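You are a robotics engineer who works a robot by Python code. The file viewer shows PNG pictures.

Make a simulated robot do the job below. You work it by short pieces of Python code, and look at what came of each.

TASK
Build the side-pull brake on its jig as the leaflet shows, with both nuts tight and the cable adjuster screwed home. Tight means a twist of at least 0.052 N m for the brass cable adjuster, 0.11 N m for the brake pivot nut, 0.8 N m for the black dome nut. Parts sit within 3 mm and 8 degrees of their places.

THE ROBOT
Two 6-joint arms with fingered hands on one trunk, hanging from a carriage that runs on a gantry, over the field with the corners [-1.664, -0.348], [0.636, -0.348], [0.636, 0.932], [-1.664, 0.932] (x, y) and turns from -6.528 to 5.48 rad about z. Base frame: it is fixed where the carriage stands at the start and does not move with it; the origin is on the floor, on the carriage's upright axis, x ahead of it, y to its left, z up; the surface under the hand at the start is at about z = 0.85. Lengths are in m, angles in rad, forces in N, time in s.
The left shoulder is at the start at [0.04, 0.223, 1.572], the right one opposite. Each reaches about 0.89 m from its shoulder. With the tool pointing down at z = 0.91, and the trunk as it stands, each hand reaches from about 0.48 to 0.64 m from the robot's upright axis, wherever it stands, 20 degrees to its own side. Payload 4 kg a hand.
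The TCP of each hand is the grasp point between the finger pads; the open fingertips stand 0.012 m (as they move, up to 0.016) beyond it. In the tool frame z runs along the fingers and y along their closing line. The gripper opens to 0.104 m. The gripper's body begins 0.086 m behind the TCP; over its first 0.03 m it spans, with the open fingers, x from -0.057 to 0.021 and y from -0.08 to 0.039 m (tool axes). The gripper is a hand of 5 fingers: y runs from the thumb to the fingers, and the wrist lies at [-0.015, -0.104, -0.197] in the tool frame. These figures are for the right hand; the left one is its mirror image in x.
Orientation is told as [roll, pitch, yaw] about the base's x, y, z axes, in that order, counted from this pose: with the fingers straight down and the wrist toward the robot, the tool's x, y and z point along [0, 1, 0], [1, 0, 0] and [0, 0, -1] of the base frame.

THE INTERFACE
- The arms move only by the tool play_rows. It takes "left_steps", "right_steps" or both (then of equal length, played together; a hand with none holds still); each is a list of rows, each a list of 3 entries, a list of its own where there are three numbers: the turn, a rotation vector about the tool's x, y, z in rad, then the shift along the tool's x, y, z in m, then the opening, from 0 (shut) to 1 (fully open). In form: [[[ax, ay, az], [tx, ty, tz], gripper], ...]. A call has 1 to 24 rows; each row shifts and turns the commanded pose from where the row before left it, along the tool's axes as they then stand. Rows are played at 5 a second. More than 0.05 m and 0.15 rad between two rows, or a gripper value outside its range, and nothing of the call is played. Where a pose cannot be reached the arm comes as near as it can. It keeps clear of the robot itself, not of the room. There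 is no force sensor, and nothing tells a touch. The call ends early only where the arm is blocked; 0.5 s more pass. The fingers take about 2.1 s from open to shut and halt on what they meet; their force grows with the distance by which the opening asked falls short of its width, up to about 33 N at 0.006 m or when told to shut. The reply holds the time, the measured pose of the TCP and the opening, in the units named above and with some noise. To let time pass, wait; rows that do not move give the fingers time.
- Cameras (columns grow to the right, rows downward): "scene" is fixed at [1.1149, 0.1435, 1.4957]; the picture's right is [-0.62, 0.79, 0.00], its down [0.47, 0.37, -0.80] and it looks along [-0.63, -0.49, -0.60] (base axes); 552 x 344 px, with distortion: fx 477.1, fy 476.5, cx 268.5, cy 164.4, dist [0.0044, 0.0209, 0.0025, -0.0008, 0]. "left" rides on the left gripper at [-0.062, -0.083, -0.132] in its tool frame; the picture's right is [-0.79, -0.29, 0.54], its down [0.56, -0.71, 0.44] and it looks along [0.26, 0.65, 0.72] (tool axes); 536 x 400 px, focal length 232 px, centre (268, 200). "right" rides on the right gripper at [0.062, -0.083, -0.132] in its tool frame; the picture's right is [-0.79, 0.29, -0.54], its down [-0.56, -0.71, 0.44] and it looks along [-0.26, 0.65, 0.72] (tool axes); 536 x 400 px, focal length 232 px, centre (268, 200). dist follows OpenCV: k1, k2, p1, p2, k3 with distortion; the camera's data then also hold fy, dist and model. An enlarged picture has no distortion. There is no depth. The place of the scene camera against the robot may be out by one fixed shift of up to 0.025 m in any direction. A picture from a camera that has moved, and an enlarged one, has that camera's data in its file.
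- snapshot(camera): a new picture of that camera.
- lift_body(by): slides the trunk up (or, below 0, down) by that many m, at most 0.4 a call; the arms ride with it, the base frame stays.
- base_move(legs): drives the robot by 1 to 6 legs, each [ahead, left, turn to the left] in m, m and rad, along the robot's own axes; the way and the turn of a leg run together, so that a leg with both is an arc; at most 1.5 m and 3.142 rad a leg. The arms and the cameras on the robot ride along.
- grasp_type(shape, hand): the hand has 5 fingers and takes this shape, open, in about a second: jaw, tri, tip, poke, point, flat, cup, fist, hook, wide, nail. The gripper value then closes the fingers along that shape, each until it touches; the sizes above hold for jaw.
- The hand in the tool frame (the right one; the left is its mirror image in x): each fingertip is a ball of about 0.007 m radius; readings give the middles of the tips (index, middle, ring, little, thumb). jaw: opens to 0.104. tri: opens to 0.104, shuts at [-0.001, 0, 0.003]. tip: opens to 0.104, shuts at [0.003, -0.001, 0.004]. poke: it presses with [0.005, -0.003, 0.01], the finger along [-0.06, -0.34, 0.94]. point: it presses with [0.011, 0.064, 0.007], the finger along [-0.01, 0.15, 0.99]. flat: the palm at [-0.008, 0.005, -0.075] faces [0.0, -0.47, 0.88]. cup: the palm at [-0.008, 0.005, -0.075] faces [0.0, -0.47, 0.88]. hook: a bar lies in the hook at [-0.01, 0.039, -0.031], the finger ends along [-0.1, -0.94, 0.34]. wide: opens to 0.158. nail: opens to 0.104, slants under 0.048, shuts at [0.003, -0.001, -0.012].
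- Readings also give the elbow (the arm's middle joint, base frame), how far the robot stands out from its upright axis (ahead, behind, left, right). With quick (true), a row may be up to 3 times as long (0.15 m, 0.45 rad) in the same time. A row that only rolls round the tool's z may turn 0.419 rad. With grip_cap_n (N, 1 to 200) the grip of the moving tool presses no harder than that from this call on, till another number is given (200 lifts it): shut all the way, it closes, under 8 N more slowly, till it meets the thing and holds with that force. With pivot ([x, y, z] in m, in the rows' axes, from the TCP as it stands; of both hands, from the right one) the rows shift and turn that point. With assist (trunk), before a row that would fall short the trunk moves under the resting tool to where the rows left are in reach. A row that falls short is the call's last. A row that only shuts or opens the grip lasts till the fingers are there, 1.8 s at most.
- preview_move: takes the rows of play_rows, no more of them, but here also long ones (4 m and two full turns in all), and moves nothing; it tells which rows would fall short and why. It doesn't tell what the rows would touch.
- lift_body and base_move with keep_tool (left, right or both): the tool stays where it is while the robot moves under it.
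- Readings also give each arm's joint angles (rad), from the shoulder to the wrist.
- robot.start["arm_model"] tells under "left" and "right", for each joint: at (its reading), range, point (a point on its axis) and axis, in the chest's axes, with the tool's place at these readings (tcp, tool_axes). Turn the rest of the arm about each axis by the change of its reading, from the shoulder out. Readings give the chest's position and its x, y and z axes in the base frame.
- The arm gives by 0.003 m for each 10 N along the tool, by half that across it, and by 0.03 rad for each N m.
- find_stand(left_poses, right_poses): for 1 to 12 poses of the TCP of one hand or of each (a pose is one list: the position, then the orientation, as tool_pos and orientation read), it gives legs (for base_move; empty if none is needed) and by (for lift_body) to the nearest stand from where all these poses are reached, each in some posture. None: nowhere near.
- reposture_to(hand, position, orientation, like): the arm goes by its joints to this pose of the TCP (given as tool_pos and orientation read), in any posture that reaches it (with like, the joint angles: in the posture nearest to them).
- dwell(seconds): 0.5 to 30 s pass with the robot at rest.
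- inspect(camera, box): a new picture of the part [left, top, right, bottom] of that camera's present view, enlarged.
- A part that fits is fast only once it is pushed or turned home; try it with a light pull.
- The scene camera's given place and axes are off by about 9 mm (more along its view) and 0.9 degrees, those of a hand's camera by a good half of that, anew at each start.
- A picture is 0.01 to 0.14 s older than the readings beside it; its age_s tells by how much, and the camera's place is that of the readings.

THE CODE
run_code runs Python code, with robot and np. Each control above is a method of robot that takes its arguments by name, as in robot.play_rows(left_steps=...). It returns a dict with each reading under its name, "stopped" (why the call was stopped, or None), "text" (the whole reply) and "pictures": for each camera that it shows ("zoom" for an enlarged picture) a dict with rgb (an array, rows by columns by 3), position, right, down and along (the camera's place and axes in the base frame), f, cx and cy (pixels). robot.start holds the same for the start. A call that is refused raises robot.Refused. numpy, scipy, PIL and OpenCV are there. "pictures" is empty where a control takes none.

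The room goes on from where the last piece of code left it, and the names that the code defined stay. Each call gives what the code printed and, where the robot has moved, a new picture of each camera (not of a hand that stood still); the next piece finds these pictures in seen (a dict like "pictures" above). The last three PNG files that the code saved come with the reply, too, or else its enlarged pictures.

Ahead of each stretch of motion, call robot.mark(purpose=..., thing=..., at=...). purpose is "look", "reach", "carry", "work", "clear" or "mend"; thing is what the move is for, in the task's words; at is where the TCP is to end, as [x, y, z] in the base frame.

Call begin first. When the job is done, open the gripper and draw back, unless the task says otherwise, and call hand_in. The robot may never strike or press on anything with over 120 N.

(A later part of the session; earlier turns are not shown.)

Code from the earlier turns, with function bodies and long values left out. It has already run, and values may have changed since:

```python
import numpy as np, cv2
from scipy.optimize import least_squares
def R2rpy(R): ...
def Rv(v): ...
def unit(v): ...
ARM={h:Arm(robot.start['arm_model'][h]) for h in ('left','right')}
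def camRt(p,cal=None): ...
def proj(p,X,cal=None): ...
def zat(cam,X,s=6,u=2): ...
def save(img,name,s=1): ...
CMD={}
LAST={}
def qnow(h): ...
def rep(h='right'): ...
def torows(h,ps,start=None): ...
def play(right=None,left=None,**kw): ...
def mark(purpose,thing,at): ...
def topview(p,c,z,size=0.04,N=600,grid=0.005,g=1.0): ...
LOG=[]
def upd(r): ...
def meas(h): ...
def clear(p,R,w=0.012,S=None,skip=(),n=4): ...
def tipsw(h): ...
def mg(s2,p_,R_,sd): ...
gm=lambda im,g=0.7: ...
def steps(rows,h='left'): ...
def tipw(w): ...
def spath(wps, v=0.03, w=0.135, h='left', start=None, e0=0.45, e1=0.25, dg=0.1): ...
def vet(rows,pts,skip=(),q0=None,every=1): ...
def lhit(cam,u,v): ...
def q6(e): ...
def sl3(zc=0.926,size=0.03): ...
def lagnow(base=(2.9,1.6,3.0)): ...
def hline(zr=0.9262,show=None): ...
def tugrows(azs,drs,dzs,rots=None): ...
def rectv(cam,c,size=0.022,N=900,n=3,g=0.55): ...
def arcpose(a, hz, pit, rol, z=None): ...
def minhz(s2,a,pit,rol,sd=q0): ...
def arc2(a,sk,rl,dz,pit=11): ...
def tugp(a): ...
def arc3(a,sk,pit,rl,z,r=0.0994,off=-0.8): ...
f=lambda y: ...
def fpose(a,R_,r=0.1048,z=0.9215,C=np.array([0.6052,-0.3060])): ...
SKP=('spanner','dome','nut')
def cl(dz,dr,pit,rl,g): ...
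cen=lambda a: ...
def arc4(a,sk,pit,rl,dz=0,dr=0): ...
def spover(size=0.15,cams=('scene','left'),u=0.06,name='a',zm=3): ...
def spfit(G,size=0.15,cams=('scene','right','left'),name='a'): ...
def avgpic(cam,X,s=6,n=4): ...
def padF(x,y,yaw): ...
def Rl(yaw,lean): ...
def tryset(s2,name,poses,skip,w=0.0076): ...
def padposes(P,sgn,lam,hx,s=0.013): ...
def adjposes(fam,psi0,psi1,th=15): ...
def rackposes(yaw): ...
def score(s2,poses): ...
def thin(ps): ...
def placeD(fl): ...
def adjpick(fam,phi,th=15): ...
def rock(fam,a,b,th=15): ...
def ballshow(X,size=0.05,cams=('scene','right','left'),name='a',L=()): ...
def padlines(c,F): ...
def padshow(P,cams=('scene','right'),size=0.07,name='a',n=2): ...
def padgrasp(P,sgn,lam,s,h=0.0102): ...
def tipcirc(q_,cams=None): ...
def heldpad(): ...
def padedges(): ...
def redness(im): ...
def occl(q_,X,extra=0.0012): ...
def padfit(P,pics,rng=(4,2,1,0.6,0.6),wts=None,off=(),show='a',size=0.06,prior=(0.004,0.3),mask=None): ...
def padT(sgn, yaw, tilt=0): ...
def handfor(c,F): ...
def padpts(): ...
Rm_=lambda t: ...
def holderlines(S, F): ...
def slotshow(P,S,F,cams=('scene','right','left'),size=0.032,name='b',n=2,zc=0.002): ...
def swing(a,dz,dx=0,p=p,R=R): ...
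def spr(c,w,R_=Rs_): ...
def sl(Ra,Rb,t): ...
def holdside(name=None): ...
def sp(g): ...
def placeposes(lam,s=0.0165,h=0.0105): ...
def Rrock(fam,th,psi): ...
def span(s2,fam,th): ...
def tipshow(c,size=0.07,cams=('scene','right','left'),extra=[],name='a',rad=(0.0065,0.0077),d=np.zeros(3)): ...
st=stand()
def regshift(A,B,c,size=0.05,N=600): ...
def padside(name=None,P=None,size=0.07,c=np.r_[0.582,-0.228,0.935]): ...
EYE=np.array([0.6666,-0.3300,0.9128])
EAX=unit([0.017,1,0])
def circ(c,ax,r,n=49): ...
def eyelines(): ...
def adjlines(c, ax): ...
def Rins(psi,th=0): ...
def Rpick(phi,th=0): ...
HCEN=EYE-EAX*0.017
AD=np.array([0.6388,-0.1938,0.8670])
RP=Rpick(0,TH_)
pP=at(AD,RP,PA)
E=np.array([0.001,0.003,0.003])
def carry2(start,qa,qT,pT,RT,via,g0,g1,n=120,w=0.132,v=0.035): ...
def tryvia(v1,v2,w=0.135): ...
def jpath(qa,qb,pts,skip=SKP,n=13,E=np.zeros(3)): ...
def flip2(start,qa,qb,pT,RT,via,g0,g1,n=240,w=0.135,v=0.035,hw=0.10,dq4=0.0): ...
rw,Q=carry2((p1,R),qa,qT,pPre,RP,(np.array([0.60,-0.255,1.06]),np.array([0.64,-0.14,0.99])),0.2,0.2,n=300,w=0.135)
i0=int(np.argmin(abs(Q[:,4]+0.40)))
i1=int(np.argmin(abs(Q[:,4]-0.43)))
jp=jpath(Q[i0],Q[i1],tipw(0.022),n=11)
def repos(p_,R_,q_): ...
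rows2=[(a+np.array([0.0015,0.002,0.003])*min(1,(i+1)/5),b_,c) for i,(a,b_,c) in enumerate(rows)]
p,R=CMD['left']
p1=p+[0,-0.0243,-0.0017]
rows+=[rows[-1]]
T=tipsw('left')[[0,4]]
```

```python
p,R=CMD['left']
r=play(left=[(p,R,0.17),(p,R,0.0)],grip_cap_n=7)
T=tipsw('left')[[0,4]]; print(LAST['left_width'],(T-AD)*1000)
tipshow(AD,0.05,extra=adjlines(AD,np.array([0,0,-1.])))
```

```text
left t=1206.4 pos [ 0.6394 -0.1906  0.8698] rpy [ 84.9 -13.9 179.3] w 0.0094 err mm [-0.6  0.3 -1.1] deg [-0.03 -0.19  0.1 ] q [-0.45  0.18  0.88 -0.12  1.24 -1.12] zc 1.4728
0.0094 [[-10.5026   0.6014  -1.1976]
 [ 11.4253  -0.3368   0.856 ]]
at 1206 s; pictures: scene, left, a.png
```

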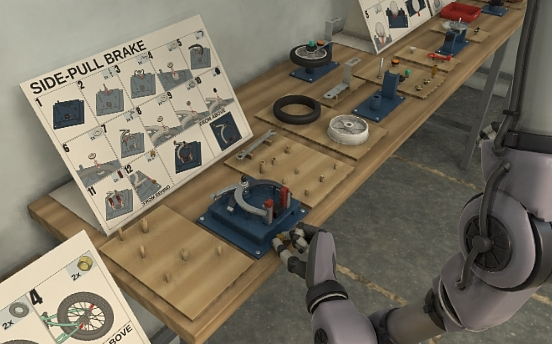

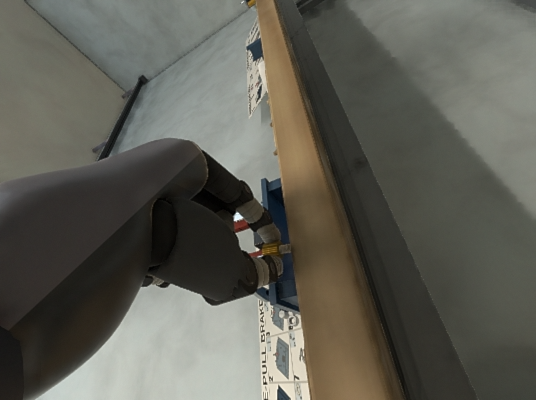

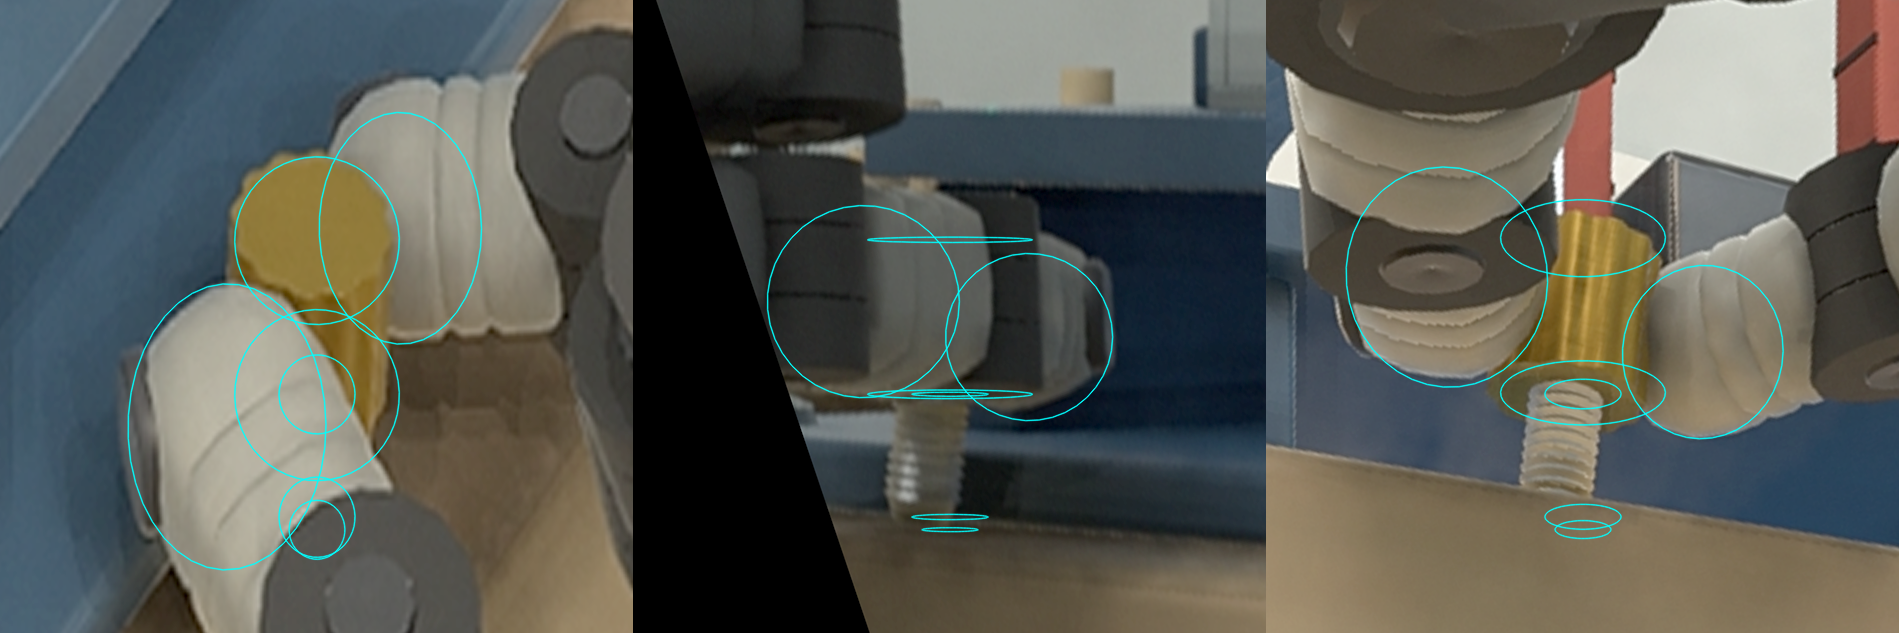

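```python
p,R=CMD['left']; pm,Rm=meas('left'); T=tipsw('left')[[0,4]]
AH=(Rm.T@(AD+[0.0003,0,0.0005]-pm),Rm.T@unit([0.09,0,-1]))
def heldadj():
    pm,Rm=meas('left'); return pm+Rm@AH[0],Rm@AH[1]
rows=[(p+d,R,0.0) for d in ([0,0,0.003],[0,0.001,0.011],[0,0.003,0.024],[0,0.004,0.037],[0,0.004,0.044])]
mark('carry','brass cable adjuster',HCEN); r=play(left=rows)
def adjshow(A,size=0.04,cams=('scene','right','left'),name='a',extra=[],c=None,pics=None):
    c=A[0]+A[1]*0.006 if c is None else c
    pics=[avgpic(cam,c,6,2 if cam!='left' else 1) for cam in cams] if pics is None else pics
    N=1900//len(pics); ims=[]
    for q_ in pics:
        im=rview(q_,c,size,N); 
        for L_,col in ((adjlines(*A),(0,255,255)),(extra,(255,0,0))):
            for l in L_: cv2.polylines(im,[np.round(rpx(q_,c,size,N,l)*8).astype(np.int32)],False,col,1,cv2.LINE_AA,3)
        ims.append(im)
    save(np.hstack(ims),name); return pics
def rax(q_,c):
    d=unit(c-camRt(q_)[1]); e=unit(np.cross(d,[0,0,1.])); return d,e,np.cross(d,e)
def rview(q_,c,size,N,g=0.65):   # view on the plane square to the ray, true shape
    d,e,f=rax(q_,c); a=(np.arange(N)/N-.5)*size; uv=proj(q_,c+a[None,:,None]*e+a[:,None,None]*f).astype(np.float32)
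    return gm(cv2.remap(q_['rgb'],uv[...,0],uv[...,1],cv2.INTER_CUBIC),g).copy()
def rpx(q_,c,size,N,X):
    d,e,f=rax(q_,c); o=camRt(q_)[1]; V=np.atleast_2d(X)-o; Y=o+V*((c-o)@d/(V@d))[:,None]-c; return np.c_[Y@e,Y@f]/size*N+N/2
PJ=adjshow(heldadj()); print(LAST['left_width'],heldadj())
```

```text
left t=1207.9 pos [ 0.6381 -0.1854  0.914 ] rpy [ 84.8 -13.9 179.3] w 0.0094 err mm [-2.   1.5 -1. ] deg [ 0.06 -0.19  0.13] q [-0.62  0.2   1.21 -0.08  1.08 -1.11] zc 1.4728
0.0094 (array([ 0.6378, -0.1886,  0.9116]), array([ 0.0896,  0.0015, -0.996 ]))
at 1208 s; pictures: scene, left, a.png
```

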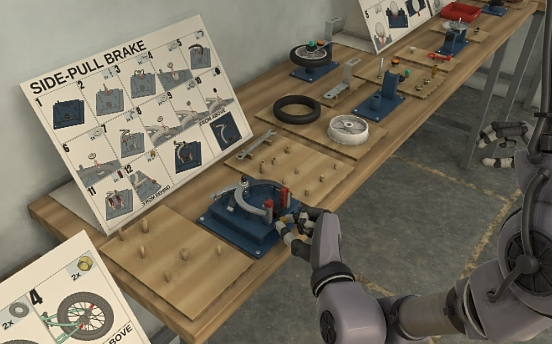

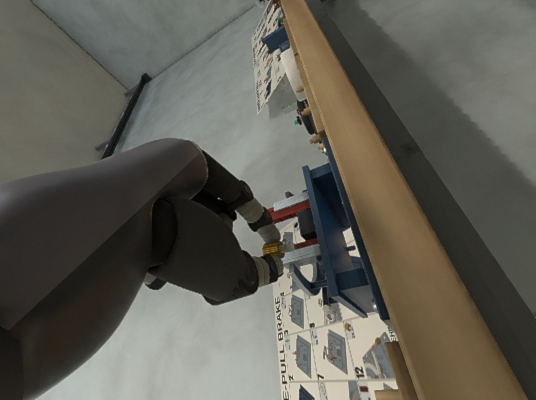

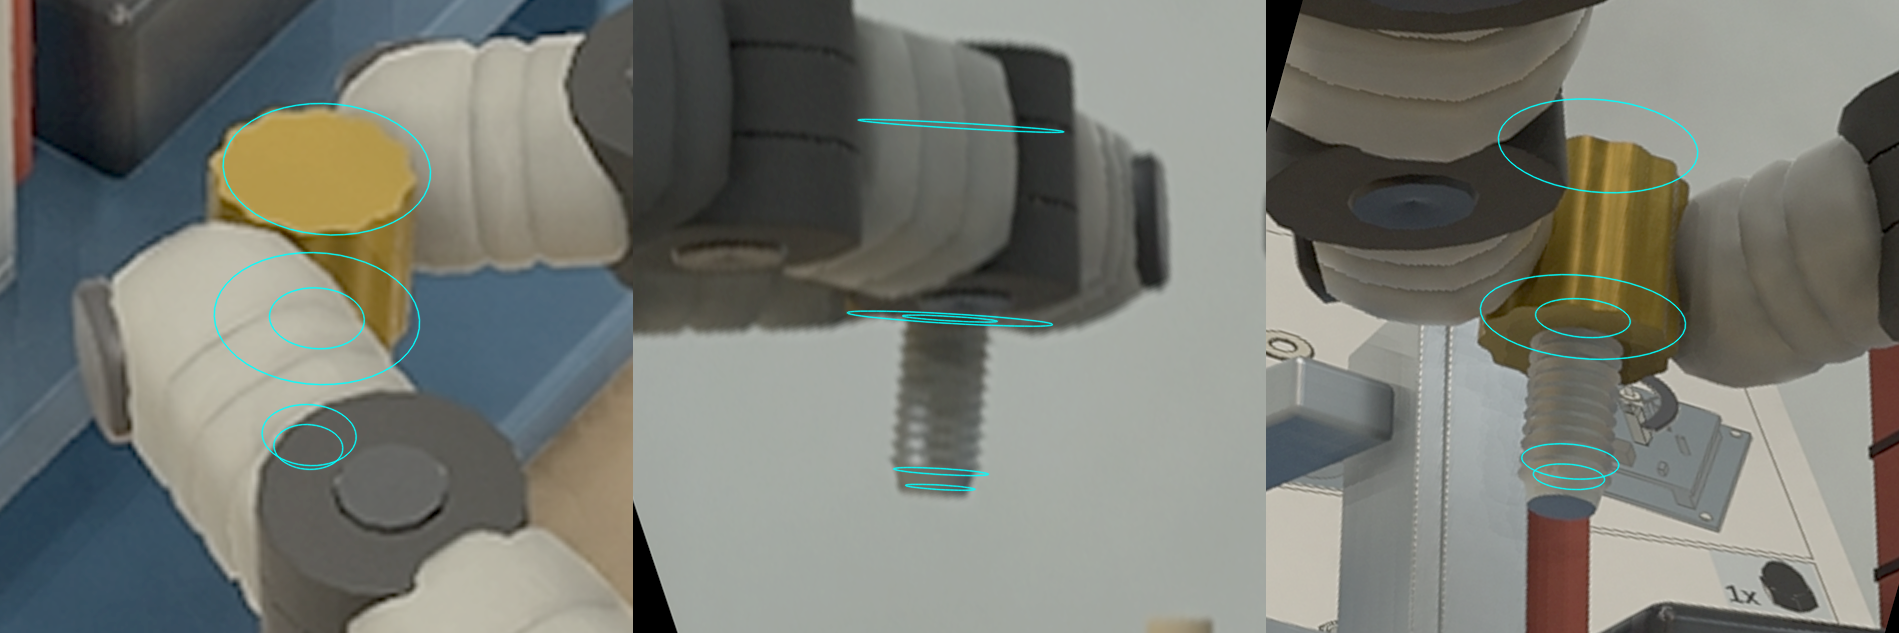

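```python
def rray(q_,c,size,N,u,v):
    d,e,f=rax(q_,c); Y=c+(u/N-.5)*size*e+(v/N-.5)*size*f; o=camRt(q_)[1]; return o,unit(Y-o)
A_=heldadj(); c_=A_[0]+A_[1]*0.006
def axfit(A,pics,c,size,N,obs,off=()):
    # obs: (picture, distance along the axis from the head's middle, u, v); v None = only across
    def f(x):
        cc=A[0]+x[:3]; ax=unit(A[1]+x[3:6]); r=[]
        for i,s,u,v in obs:
            w=rpx(pics[i],c,size,N,cc+ax*s)[0]-[u,v]
            if i in off: w=w+x[6+2*off.index(i):8+2*off.index(i)]/size*N
            r+=list(w*size/N*1000)
        return np.r_[r,x[:3]*20,x[3:6]*0.3,x[6:]*20]
    s=least_squares(f,np.zeros(6+2*len(off)),x_scale=0.001); print('d',(s.x[:3]*1000).round(2),'off',(s.x[6:]*1000).round(2),'res',s.fun[:2*len(obs)].round(2))
    return A[0]+s.x[:3],unit(A[1]+s.x[3:6])
An=axfit(A_,PJ,c_,0.04,633,[(0,-0.0061,313,169),(1,0.0061,947-633,320),(1,0.0170,934-633,491),(2,0.0061,1580-1266,345),(2,0.0170,1561-1266,507)],off=(2,)); print(An)
pm,Rm=meas('left'); AH=(Rm.T@(An[0]-pm),Rm.T@An[1]); print(AH)
def align(a,b):
    v=np.cross(a,b); return Rv(unit(v)*np.arctan2(np.linalg.norm(v),a@b))
def inspose(psi,gap,eye=None,ax=None):
    eye=EYE if eye is None else eye; ax=EAX if ax is None else ax
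    R0_=Rins(0,5); R_=Rv(ax*np.radians(psi))@align(R0_@AH[1],ax)@R0_; return eye-ax*(0.017+gap)-R_@AH[0],R_
q=np.array([0.17,0.22,1.3,-0.1,-1.55,-0.9])
for psi in range(-80,41,10):
    a,q1=mg(st,*inspose(psi,0),q); q=q1 if a>-1 else q; print(psi,round(a,2),q1.round(2),clear(*inspose(psi,0),S=tipw(0.009),skip=('dome','nut','adj'),n=2))
```

```text
d [ 0.68 -0.61 -0.1 ] off [0.86 1.66] res [ 0.01  0.06  0.05 -0.02 -0.02 -0.02 -0.01  0.07  0.01 -0.07]
(array([ 0.6385, -0.1892,  0.9115]), array([ 0.1193,  0.0093, -0.9928]))
(array([-0.0019, -0.001 ,  0.004 ]), array([-0.9321, -0.3545,  0.0742]))
-80 0.23 [ 0.26  0.05  0.97 -0.7  -1.44 -0.7 ] [(6.8, 'plate', 8), (9.7, 'silver', 15)]
-70 0.27 [ 0.21  0.1   1.16 -0.49 -1.47 -0.78] [(9.5, 'silver', 15), (10.2, 'plate', 4)]
-60 0.33 [ 0.16  0.16  1.32 -0.27 -1.49 -0.83] [(9.3, 'silver', 15), (13.6, 'plate', 4)]
-50 0.42 [ 0.11  0.25  1.44 -0.02 -1.5  -0.83] [(8.9, 'silver', 15), (15.7, 'plate', 0)]
-40 0.53 [ 0.05  0.35  1.53  0.25 -1.47 -0.8 ] [(8.7, 'silver', 15), (16.0, 'pinA', 2)]
-30 0.62 [-0.    0.47  1.59  0.52 -1.39 -0.78] [(8.6, 'silver', 15), (15.9, 'pinA', 2)]
-20 0.75 [-0.06  0.59  1.59  0.8  -1.26 -0.79] [(8.6, 'silver', 15), (16.0, 'pinA', 1)]
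-10 0.87 [-0.1   0.7   1.55  1.09 -1.13 -0.88] [(8.7, 'silver', 15), (16.3, 'pinA', 0)]
0 0.94 [-0.11  0.77  1.46  1.4  -1.05 -1.04] [(8.8, 'silver', 15), (16.5, 'pinA', 0)]
10 0.94 [-0.07  0.8   1.31  1.7  -1.07 -1.27] [(8.7, 'silver', 15), (17.0, 'pinA', 0)]
20 0.78 [ 0.01  0.79  1.08  1.93 -1.18 -1.49] [(8.6, 'silver', 15), (17.8, 'pinA', 0)]
30 0.41 [ 0.19  0.75  0.71  2.04 -1.41 -1.71] [(8.6, 'silver', 15), (18.6, 'plate', 15)]
40 -1 [ 0.52  0.68  0.11  1.99 -1.76 -1.94] [(8.6, 'silver', 15), (16.8, 'plate', 15)]
at 1208 s; pictures: none, as the robot has not moved
```

```python
def adjpts(w=0.009): return np.vstack([tipw(w),np.r_[AH[0],0.009],np.r_[AH[0]+AH[1]*0.014,0.004]])
SK2=('dome','nut','adj'); PSI0=-72
pH,RH=inspose(PSI0,0.008); pH=pH+[0,0,0.02]
p,R=CMD['left']; qa=mg(st,p,R,qnow('left'))[1]; qT=mg(st,pH,RH,[0.2,0.1,1.2,-0.49,-1.47,-0.78])[1]; print(qa.round(2),qT.round(2))
for v1,v2 in (((0.64,-0.19,1.02),(0.66,-0.33,1.04)),((0.64,-0.20,1.0),(0.66,-0.32,1.02)),((0.65,-0.19,1.05),(0.67,-0.34,1.06))):
    rw,Q=carry2((p,R),qa,qT,pH,RH,(np.array(v1),np.array(v2)),0,0,n=240,w=0.135)
    i0=int(np.argmin(abs(Q[:,4]-0.40))); i1=int(np.argmin(abs(Q[:,4]+0.42))); jp=jpath(Q[i0],Q[i1],adjpts(),skip=SK2,n=11)
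    print(len(rw),i0,i1,Q[i0].round(2),Q[i1].round(2),min((x[1],x[2]) for x in jp),[int(clear(a,b_,S=adjpts(),skip=SK2,n=1)[0][0]) for a,b_,c in rw],round(min(ARM['left'].margin(q) for q in Q),2))
```

```text
[-0.62  0.2   1.2  -0.08  1.09 -1.11] [ 0.23  0.09  1.17 -0.52 -1.51 -0.81]
19 3 8 [-0.9   0.52  1.78 -0.2   0.42 -1.03] [-0.74  0.41  2.03 -0.33 -0.38 -0.94] (32.8, 'pad1') [21, 24, 28, 35, 43, 50, 54, 57, 59, 54, 48, 42, 35, 29, 26, 26, 24, 20, 16] 0.23
18 3 8 [-0.87  0.48  1.77 -0.2   0.38 -1.03] [-0.65  0.32  1.99 -0.35 -0.49 -0.93] (21.1, 'pad1') [18, 17, 20, 25, 33, 38, 42, 45, 44, 37, 31, 25, 20, 19, 21, 21, 19, 16] 0.27
26 4 14 [-0.95  0.66  1.82 -0.19  0.43 -1.03] [-0.79  0.54  2.07 -0.33 -0.38 -0.94] (46.7, 'pad1') [22, 29, 36, 44, 49, 55, 58, 61, 62, 67, 71, 71, 71, 72, 74, 73, 67, 60, 53, 45, 38, 33, 30, 27, 22, 16] 0.07
at 1208 s; pictures: none, as the robot has not moved
```

```python
rw,Q=carry2((p,R),qa,qT,pH,RH,(np.array((0.64,-0.19,1.03)),np.array((0.66,-0.33,1.045))),0,0,n=300,w=0.13,v=0.025)
i0=int(np.argmin(abs(Q[:,4]-0.42))); i1=int(np.argmin(abs(Q[:,4]+0.42))); jp=jpath(Q[i0],Q[i1],adjpts(),skip=SK2,n=11); print(len(rw),i0,i1,min((x[1],x[2]) for x in jp),steps(rw),Q[i0].round(2),Q[i1].round(2))
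assert min(x[1] for x in jp)>30
mark('carry','brass cable adjuster',inspose(PSI0,0)[0])
r=play(left=rw[:i0+1],grip_cap_n=8)
assert not r.get('stopped')
r=repos(rw[i1][0],rw[i1][1],Q[i1]); print(LAST['left_width'])
pg_,Rg_=inspose(PSI0,0.008)
rows=rw[i1+1:]+[(pg_+[0,0,0.010],Rg_,0.0),(pg_+[0,0,0.004],Rg_,0.0),(pg_+[0,0,0.002],Rg_,0.0)]
vet(rows,lambda g:adjpts(),skip=SK2); print(robot.preview_move(left_steps=torows('left',rows))['text'].split('\n')[0][:300])
```

```text
21 3 10 (31.8, 'pad1') (np.float64(0.022606008215938896), np.float64(0.1282053576355489)) [-0.89  0.51  1.76 -0.19  0.48 -1.04] [-0.69  0.37  2.05 -0.35 -0.48 -0.93]
left t=1209.1 pos [ 0.6417 -0.2079  0.979 ] rpy [ 73.8   7.6 167.3] w 0.0092 err mm [-1.2  0.6 -0.1] deg [-0.27  0.07 -0.05] q [-0.89  0.51  1.76 -0.19  0.48 -1.04] zc 1.4728
left t=1210.9 pos [ 0.653  -0.2867  1.0069] rpy [  65.    25.9 -167.8] w 0.0092 err mm [-0.5 -0.  -1.4] deg [-0.07 -0.31  0.07] q [-0.68  0.37  2.04 -0.35 -0.48 -0.94] zc 1.4728
0.0092
13 rows, step [0.013 0.128] min margin 0.27 q end [ 0.24  0.09  1.1  -0.53 -1.46 -0.77]
  clear [(55.5, 'dometop'), (49.4, 'dometop'), (42.7, 'dometop'), (35.5, 'dometop'), (30.4, 'dometop'), (27.1, 'dometop'), (26.8, 'dometop'), (24.4, 'silver'), (20.4, 'silver'), (16.7, 'silver'), (9.5, 'silver'), (7.4, 'silver'), (7.3, 'silver')]
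every row is in reach
at 1211 s; pictures: scene, left
```

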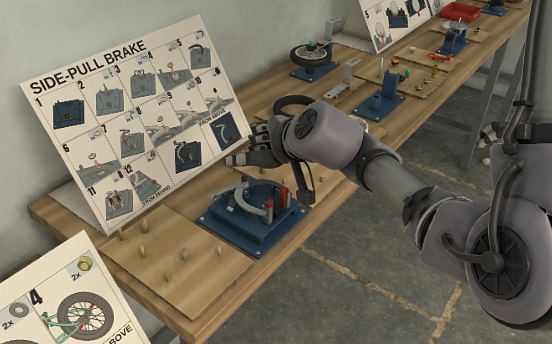

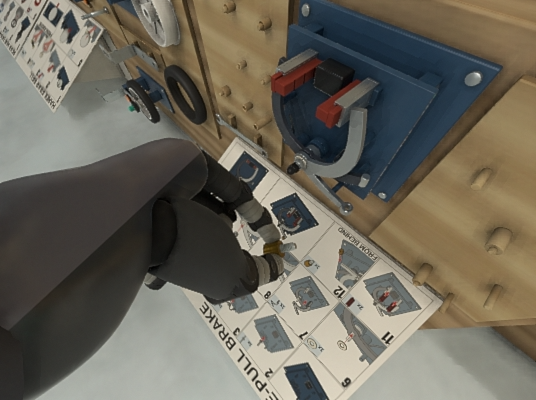

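```python
r=play(left=rows+[rows[-1]])
PJ=adjshow(heldadj(),size=0.05,extra=eyelines(),c=EYE-EAX*0.012); print(LAST['left_width'],heldadj())
```

```text
left t=1213.9 pos [ 0.6608 -0.3563  0.9143] rpy [  40.9   62.  -131.9] w 0.0092 err mm [-1.7  1.1 -1.6] deg [0.   0.2  0.04] q [ 0.24  0.09  1.1  -0.52 -1.45 -0.77] zc 1.4728
0.0092 (array([ 0.6644, -0.3539,  0.9132]), array([ 0.0163,  0.9999, -0.    ]))
at 1214 s; pictures: scene, left, a.png
```

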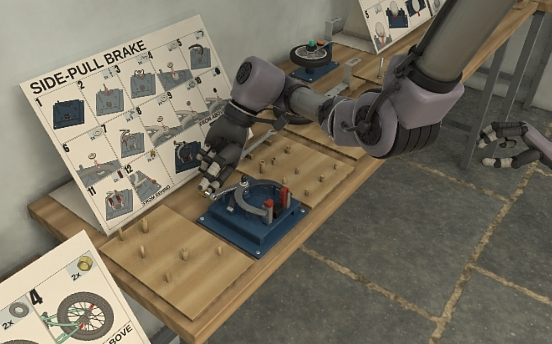

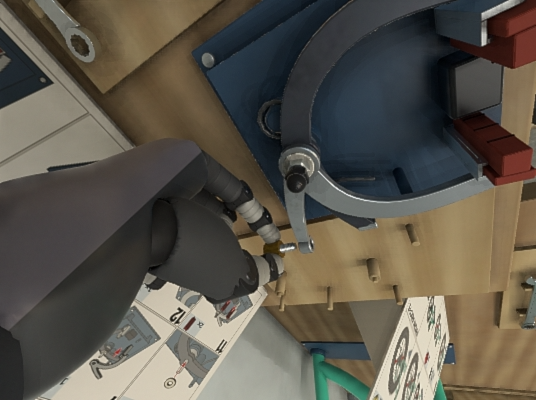

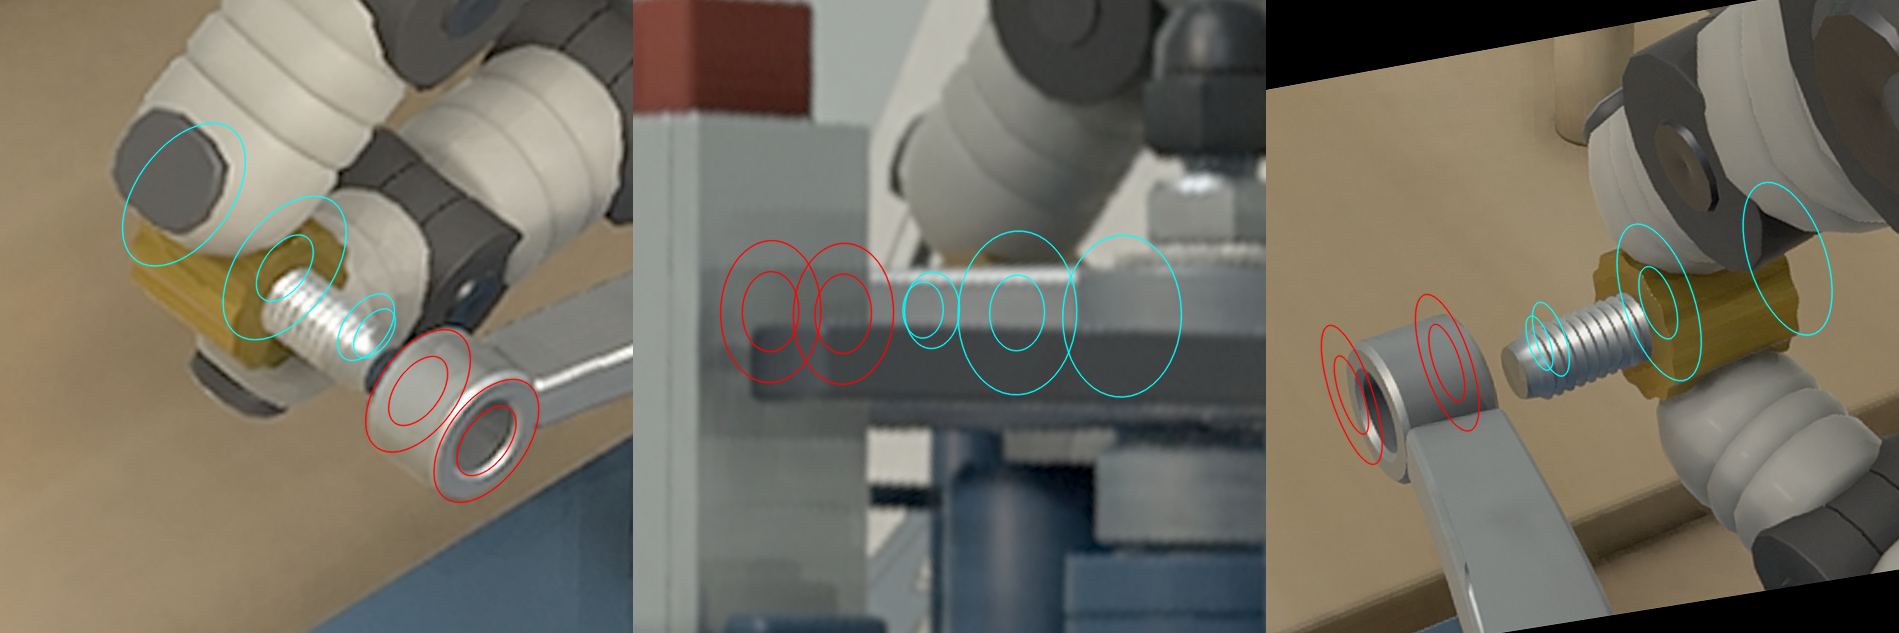

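```python
cE=EYE-EAX*0.006; PJ=[avgpic('scene',cE,6,5),zat('left',cE,6,2)]
def gridv(q_,c,size,N,step=100):
    im=rview(q_,c,size,N)
    for a in range(0,N,step):
        for b in range(0,N,step): cv2.circle(im,(a,b),1,(0,255,0),-1)
    return im
save(np.hstack([gridv(q_,cE,0.036,950) for q_ in PJ]),'a')
```

```text
at 1214 s; pictures: a.png
```

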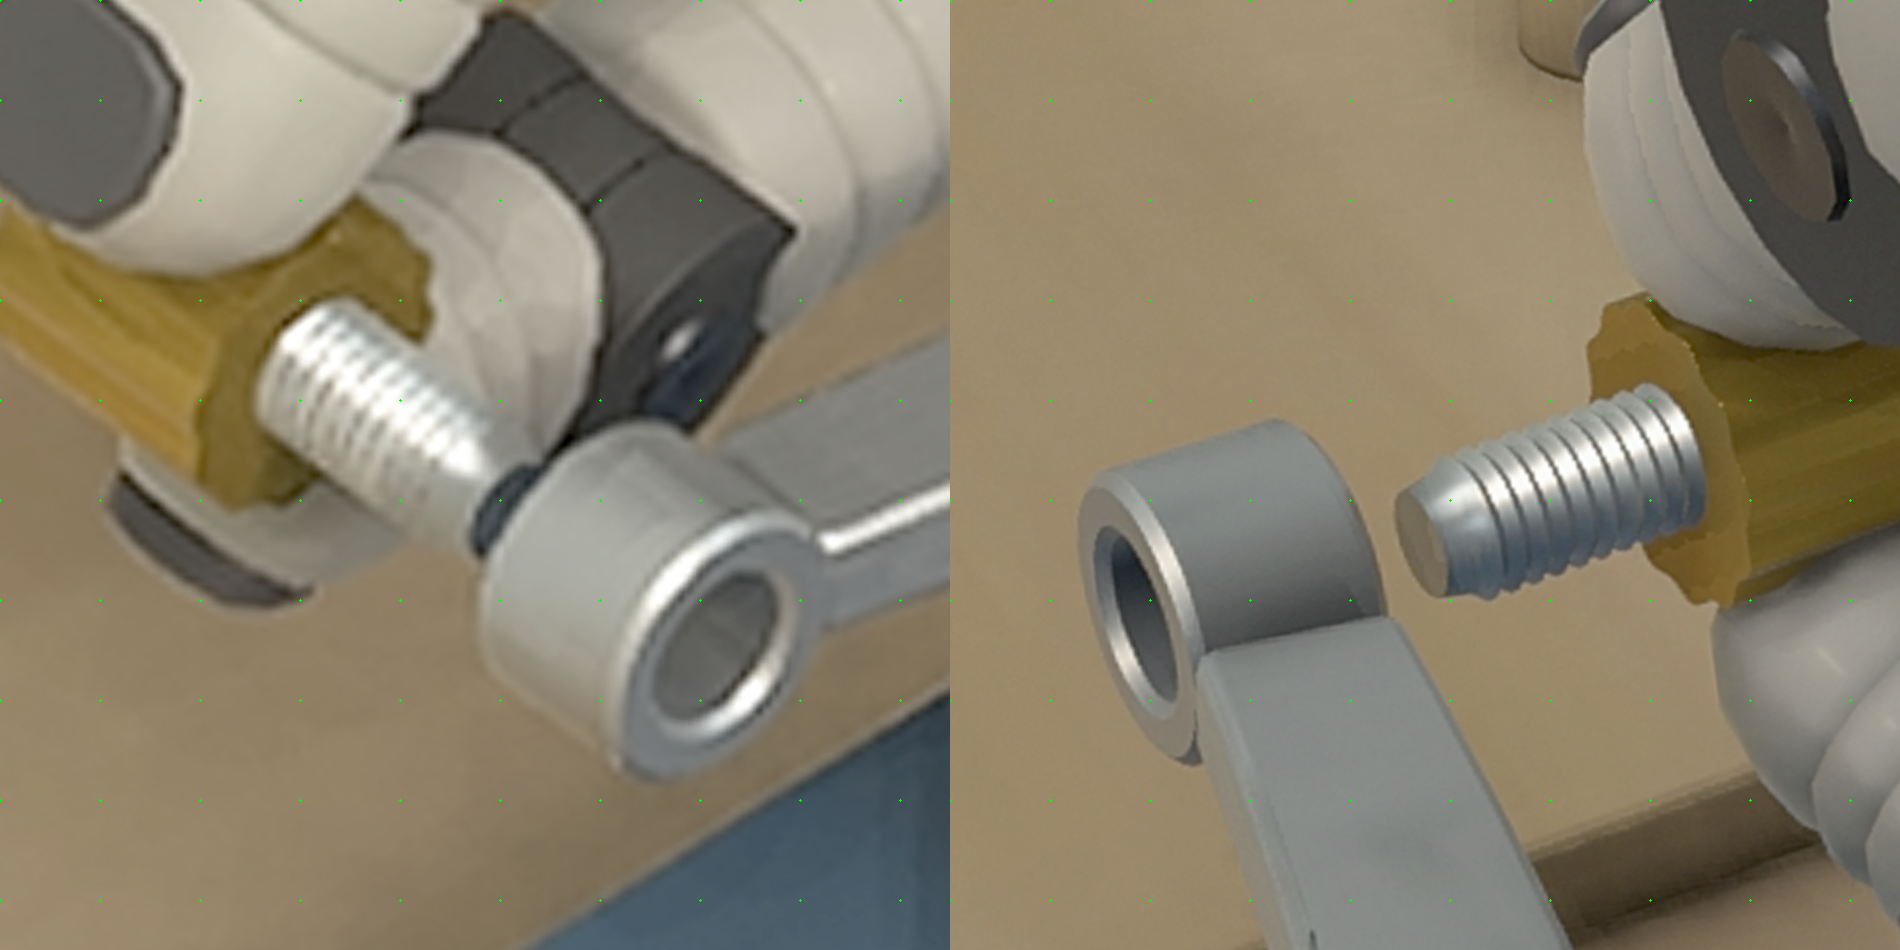

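```python
def relfit(pics,c,size,N,eyeobs,obs,A,show=True):
    # eyeobs: front-face middle in each picture; pictures are shifted so that the eye matches
    offs=[np.array(e)-rpx(q_,c,size,N,EYE+EAX*0.008)[0] for q_,e in zip(pics,eyeobs)]; print('eye off px',np.round(offs,0))
    An=axfit(A,pics,c,size,N,[(i,s,u-offs[i][0],v-offs[i][1]) for i,s,u,v in obs])
    tip=An[0]+An[1]*0.017-EYE; ex=unit(np.cross(EAX,[0,0,1.])); Fe=np.stack([ex,EAX,np.cross(ex,EAX)],1)
    print('tip in eye frame mm',(tip@Fe*1000).round(2),'head',((An[0]-EYE)@Fe*1000).round(2),'axis deg x,z',np.degrees((An[1]@Fe)[[0,2]]).round(1))
    if show:
        ims=[]
        for q_,o in zip(pics,offs):
            im=rview(q_,c,size,N)
            for L_,col in ((adjlines(*An),(0,255,255)),(eyelines(),(255,0,0))):
                for l in L_: cv2.polylines(im,[np.round((rpx(q_,c,size,N,l)+o)*8).astype(np.int32)],False,col,1,cv2.LINE_AA,3)
            ims.append(im)
        save(np.hstack(ims),'a')
    return An
An=relfit(PJ,cE,0.036,950,[(722,652),(186,622)],[(0,0.0061,313,357),(0,0.017,519,520),(1,0.0061,718,453),(1,0.017,473,542)],heldadj())
```

```text
eye off px [[-1. -3.]
 [51. 42.]]
d [2.22 3.25 0.24] off [] res [ 0.22  0.22 -0.21 -0.19  0.09 -0.2  -0.07  0.17]
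tip in eye frame mm [ 0.04 -3.7  -0.65] head [  0.42 -20.65   0.65] axis deg x,z [-1.3 -4.4]
at 1214 s; pictures: a.png
```

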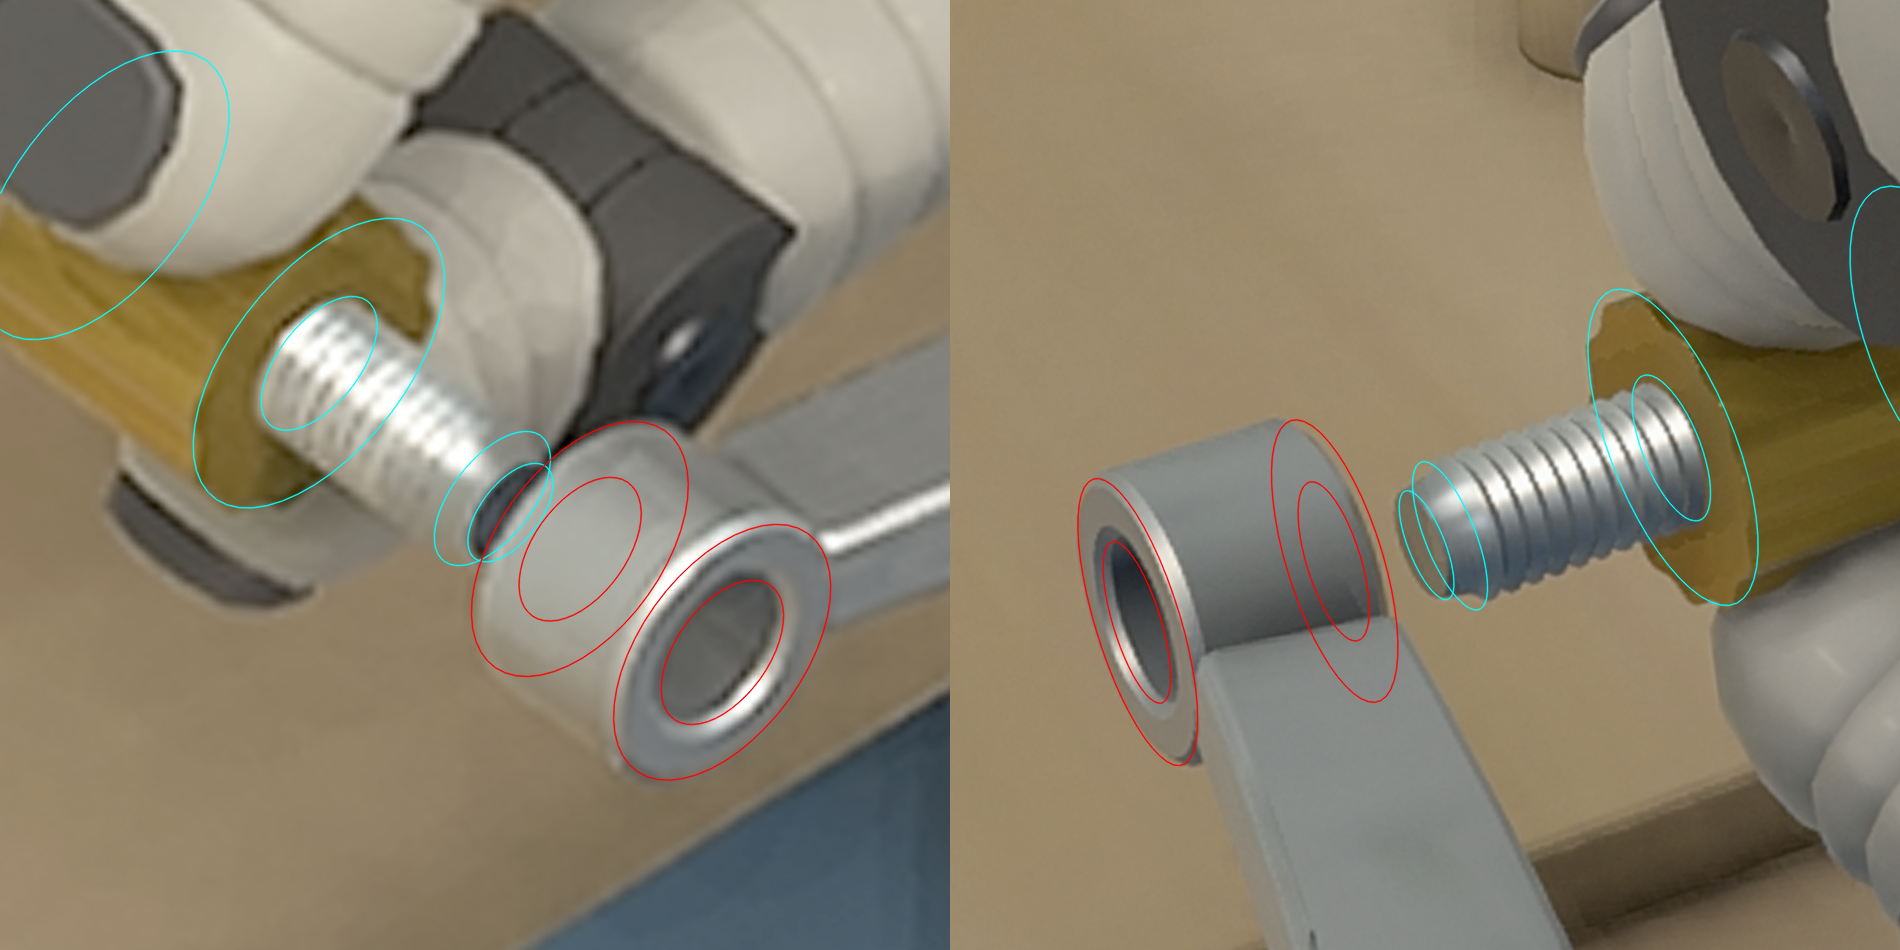

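```python
p,R=CMD['left']; axn=unit(An[1]*0.92+EAX*0.08)
AC=(R.T@(An[0]-p),R.T@axn); RB=align(axn,EAX)@R
def ins(dpsi,depth,d=np.zeros(3)):   # depth: tip past the eye's mouth
    R_=Rv(EAX*np.radians(dpsi))@RB; return (EYE+EAX*(depth-0.017)+d-R_@AC[0],R_,0.0)
a0=(p,R,0.0); a1=ins(0,-0.002)
rows=[(p+(a1[0]-p)*0.5,sl(R,RB,0.5),0.0),a1,ins(0,-0.0005),ins(0,0.0008),ins(0,0.0015),ins(0,0.0015)]
vet(rows,lambda g:tipw(0.009),skip=SK2)
mark('work','brass cable adjuster, started in the eye',rows[-1][0]); r=play(left=rows)
def look2(size=0.036,n=3):
    global PJ
    PJ=[avgpic('scene',cE,6,n),zat('left',cE,6,2)]; save(np.hstack([gridv(q_,cE,size,950) for q_ in PJ]),'a')
look2()
```

```text
6 rows, step [0.001 0.037] min margin 0.27 q end [ 0.25  0.09  1.08 -0.5  -1.49 -0.83]
  clear [(15.1, 'plate'), (13.5, 'plate'), (12.3, 'plate'), (11.3, 'plate'), (10.7, 'plate'), (10.7, 'plate')]
left t=1215.5 pos [ 0.6611 -0.3518  0.9143] rpy [  35.    65.1 -138.6] w 0.0011 err mm [-0.9  0.4 -0.5] deg [-0.01 -0.06 -0.16] q [ 0.26  0.09  1.08 -0.5  -1.49 -0.83] zc 1.4728
at 1216 s; pictures: scene, left, a.png
```

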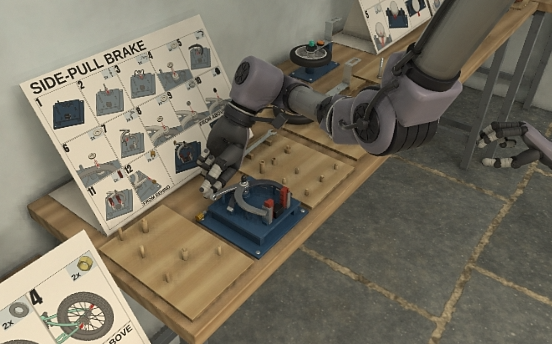

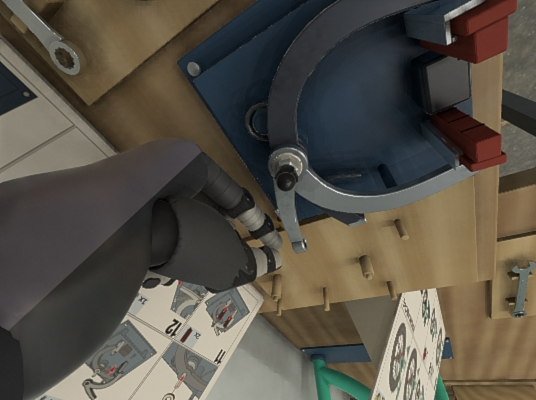

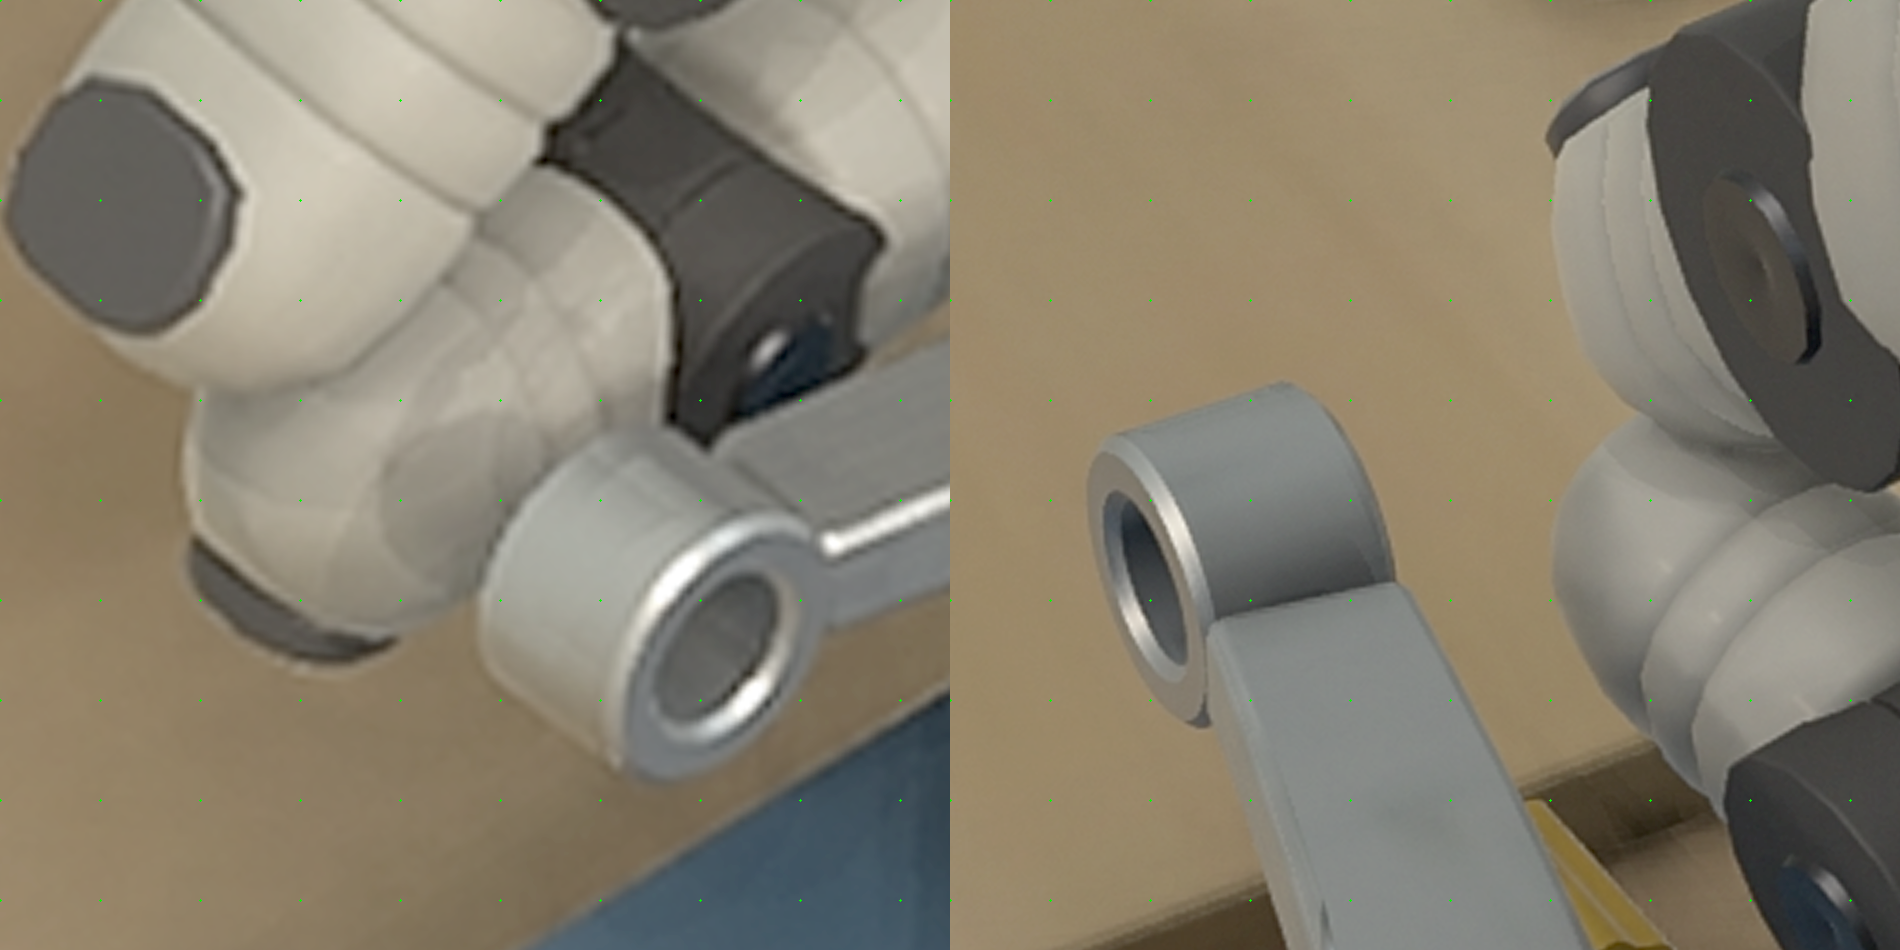

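```python
cf=np.r_[0.685,-0.35,0.862]
Pq=[avgpic('scene',cf,6,4),zat('left',cf,5,2),avgpic('right',cf,6,1)]
save(np.hstack([rview(q_,cf,0.09,950) for q_ in Pq[:2]]),'a')
save(np.hstack([topview(Pq[0],cf[:2],0.8605,0.08,950,0.005,0.7),rview(Pq[2],cf,0.09,950)]),'b')
print(np.array(LAST['left_fingertips']).round(4))
for e in LOG[-9:]: print(e.get('left_width'),np.array(e['left_fingertips'])[[0,4]].round(4).tolist())
```

```text
[[-0.0061  0.0081  0.0038]
 [ 0.0099 -0.0036 -0.048 ]
 [ 0.0263 -0.0073 -0.0553]
 [ 0.0415 -0.0107 -0.0635]
 [ 0.0004 -0.0068  0.0033]]
0.0206 [[-0.0071, 0.0169, 0.0049], [0.0001, -0.0187, 0.0033]]
0.0257 [[-0.0068, 0.0199, 0.0045], [0.0004, -0.0214, 0.0034]]
0.0239 [[-0.0064, 0.0178, 0.0049], [-0.0006, -0.0197, 0.0021]]
0.0094 [[-0.0063, 0.0098, 0.0033], [0.001, -0.011, 0.0033]]
0.0094 [[-0.0063, 0.0098, 0.0033], [0.001, -0.011, 0.0033]]
0.0092 [[-0.0063, 0.0098, 0.0033], [-0.0002, -0.0109, 0.0035]]
0.0092 [[-0.0063, 0.0098, 0.0033], [-0.0002, -0.0109, 0.0035]]
0.0092 [[-0.0063, 0.0098, 0.0033], [-0.0002, -0.0109, 0.0035]]
0.0011 [[-0.0061, 0.0081, 0.0038], [0.0004, -0.0068, 0.0033]]
at 1216 s; pictures: a.png, b.png
```

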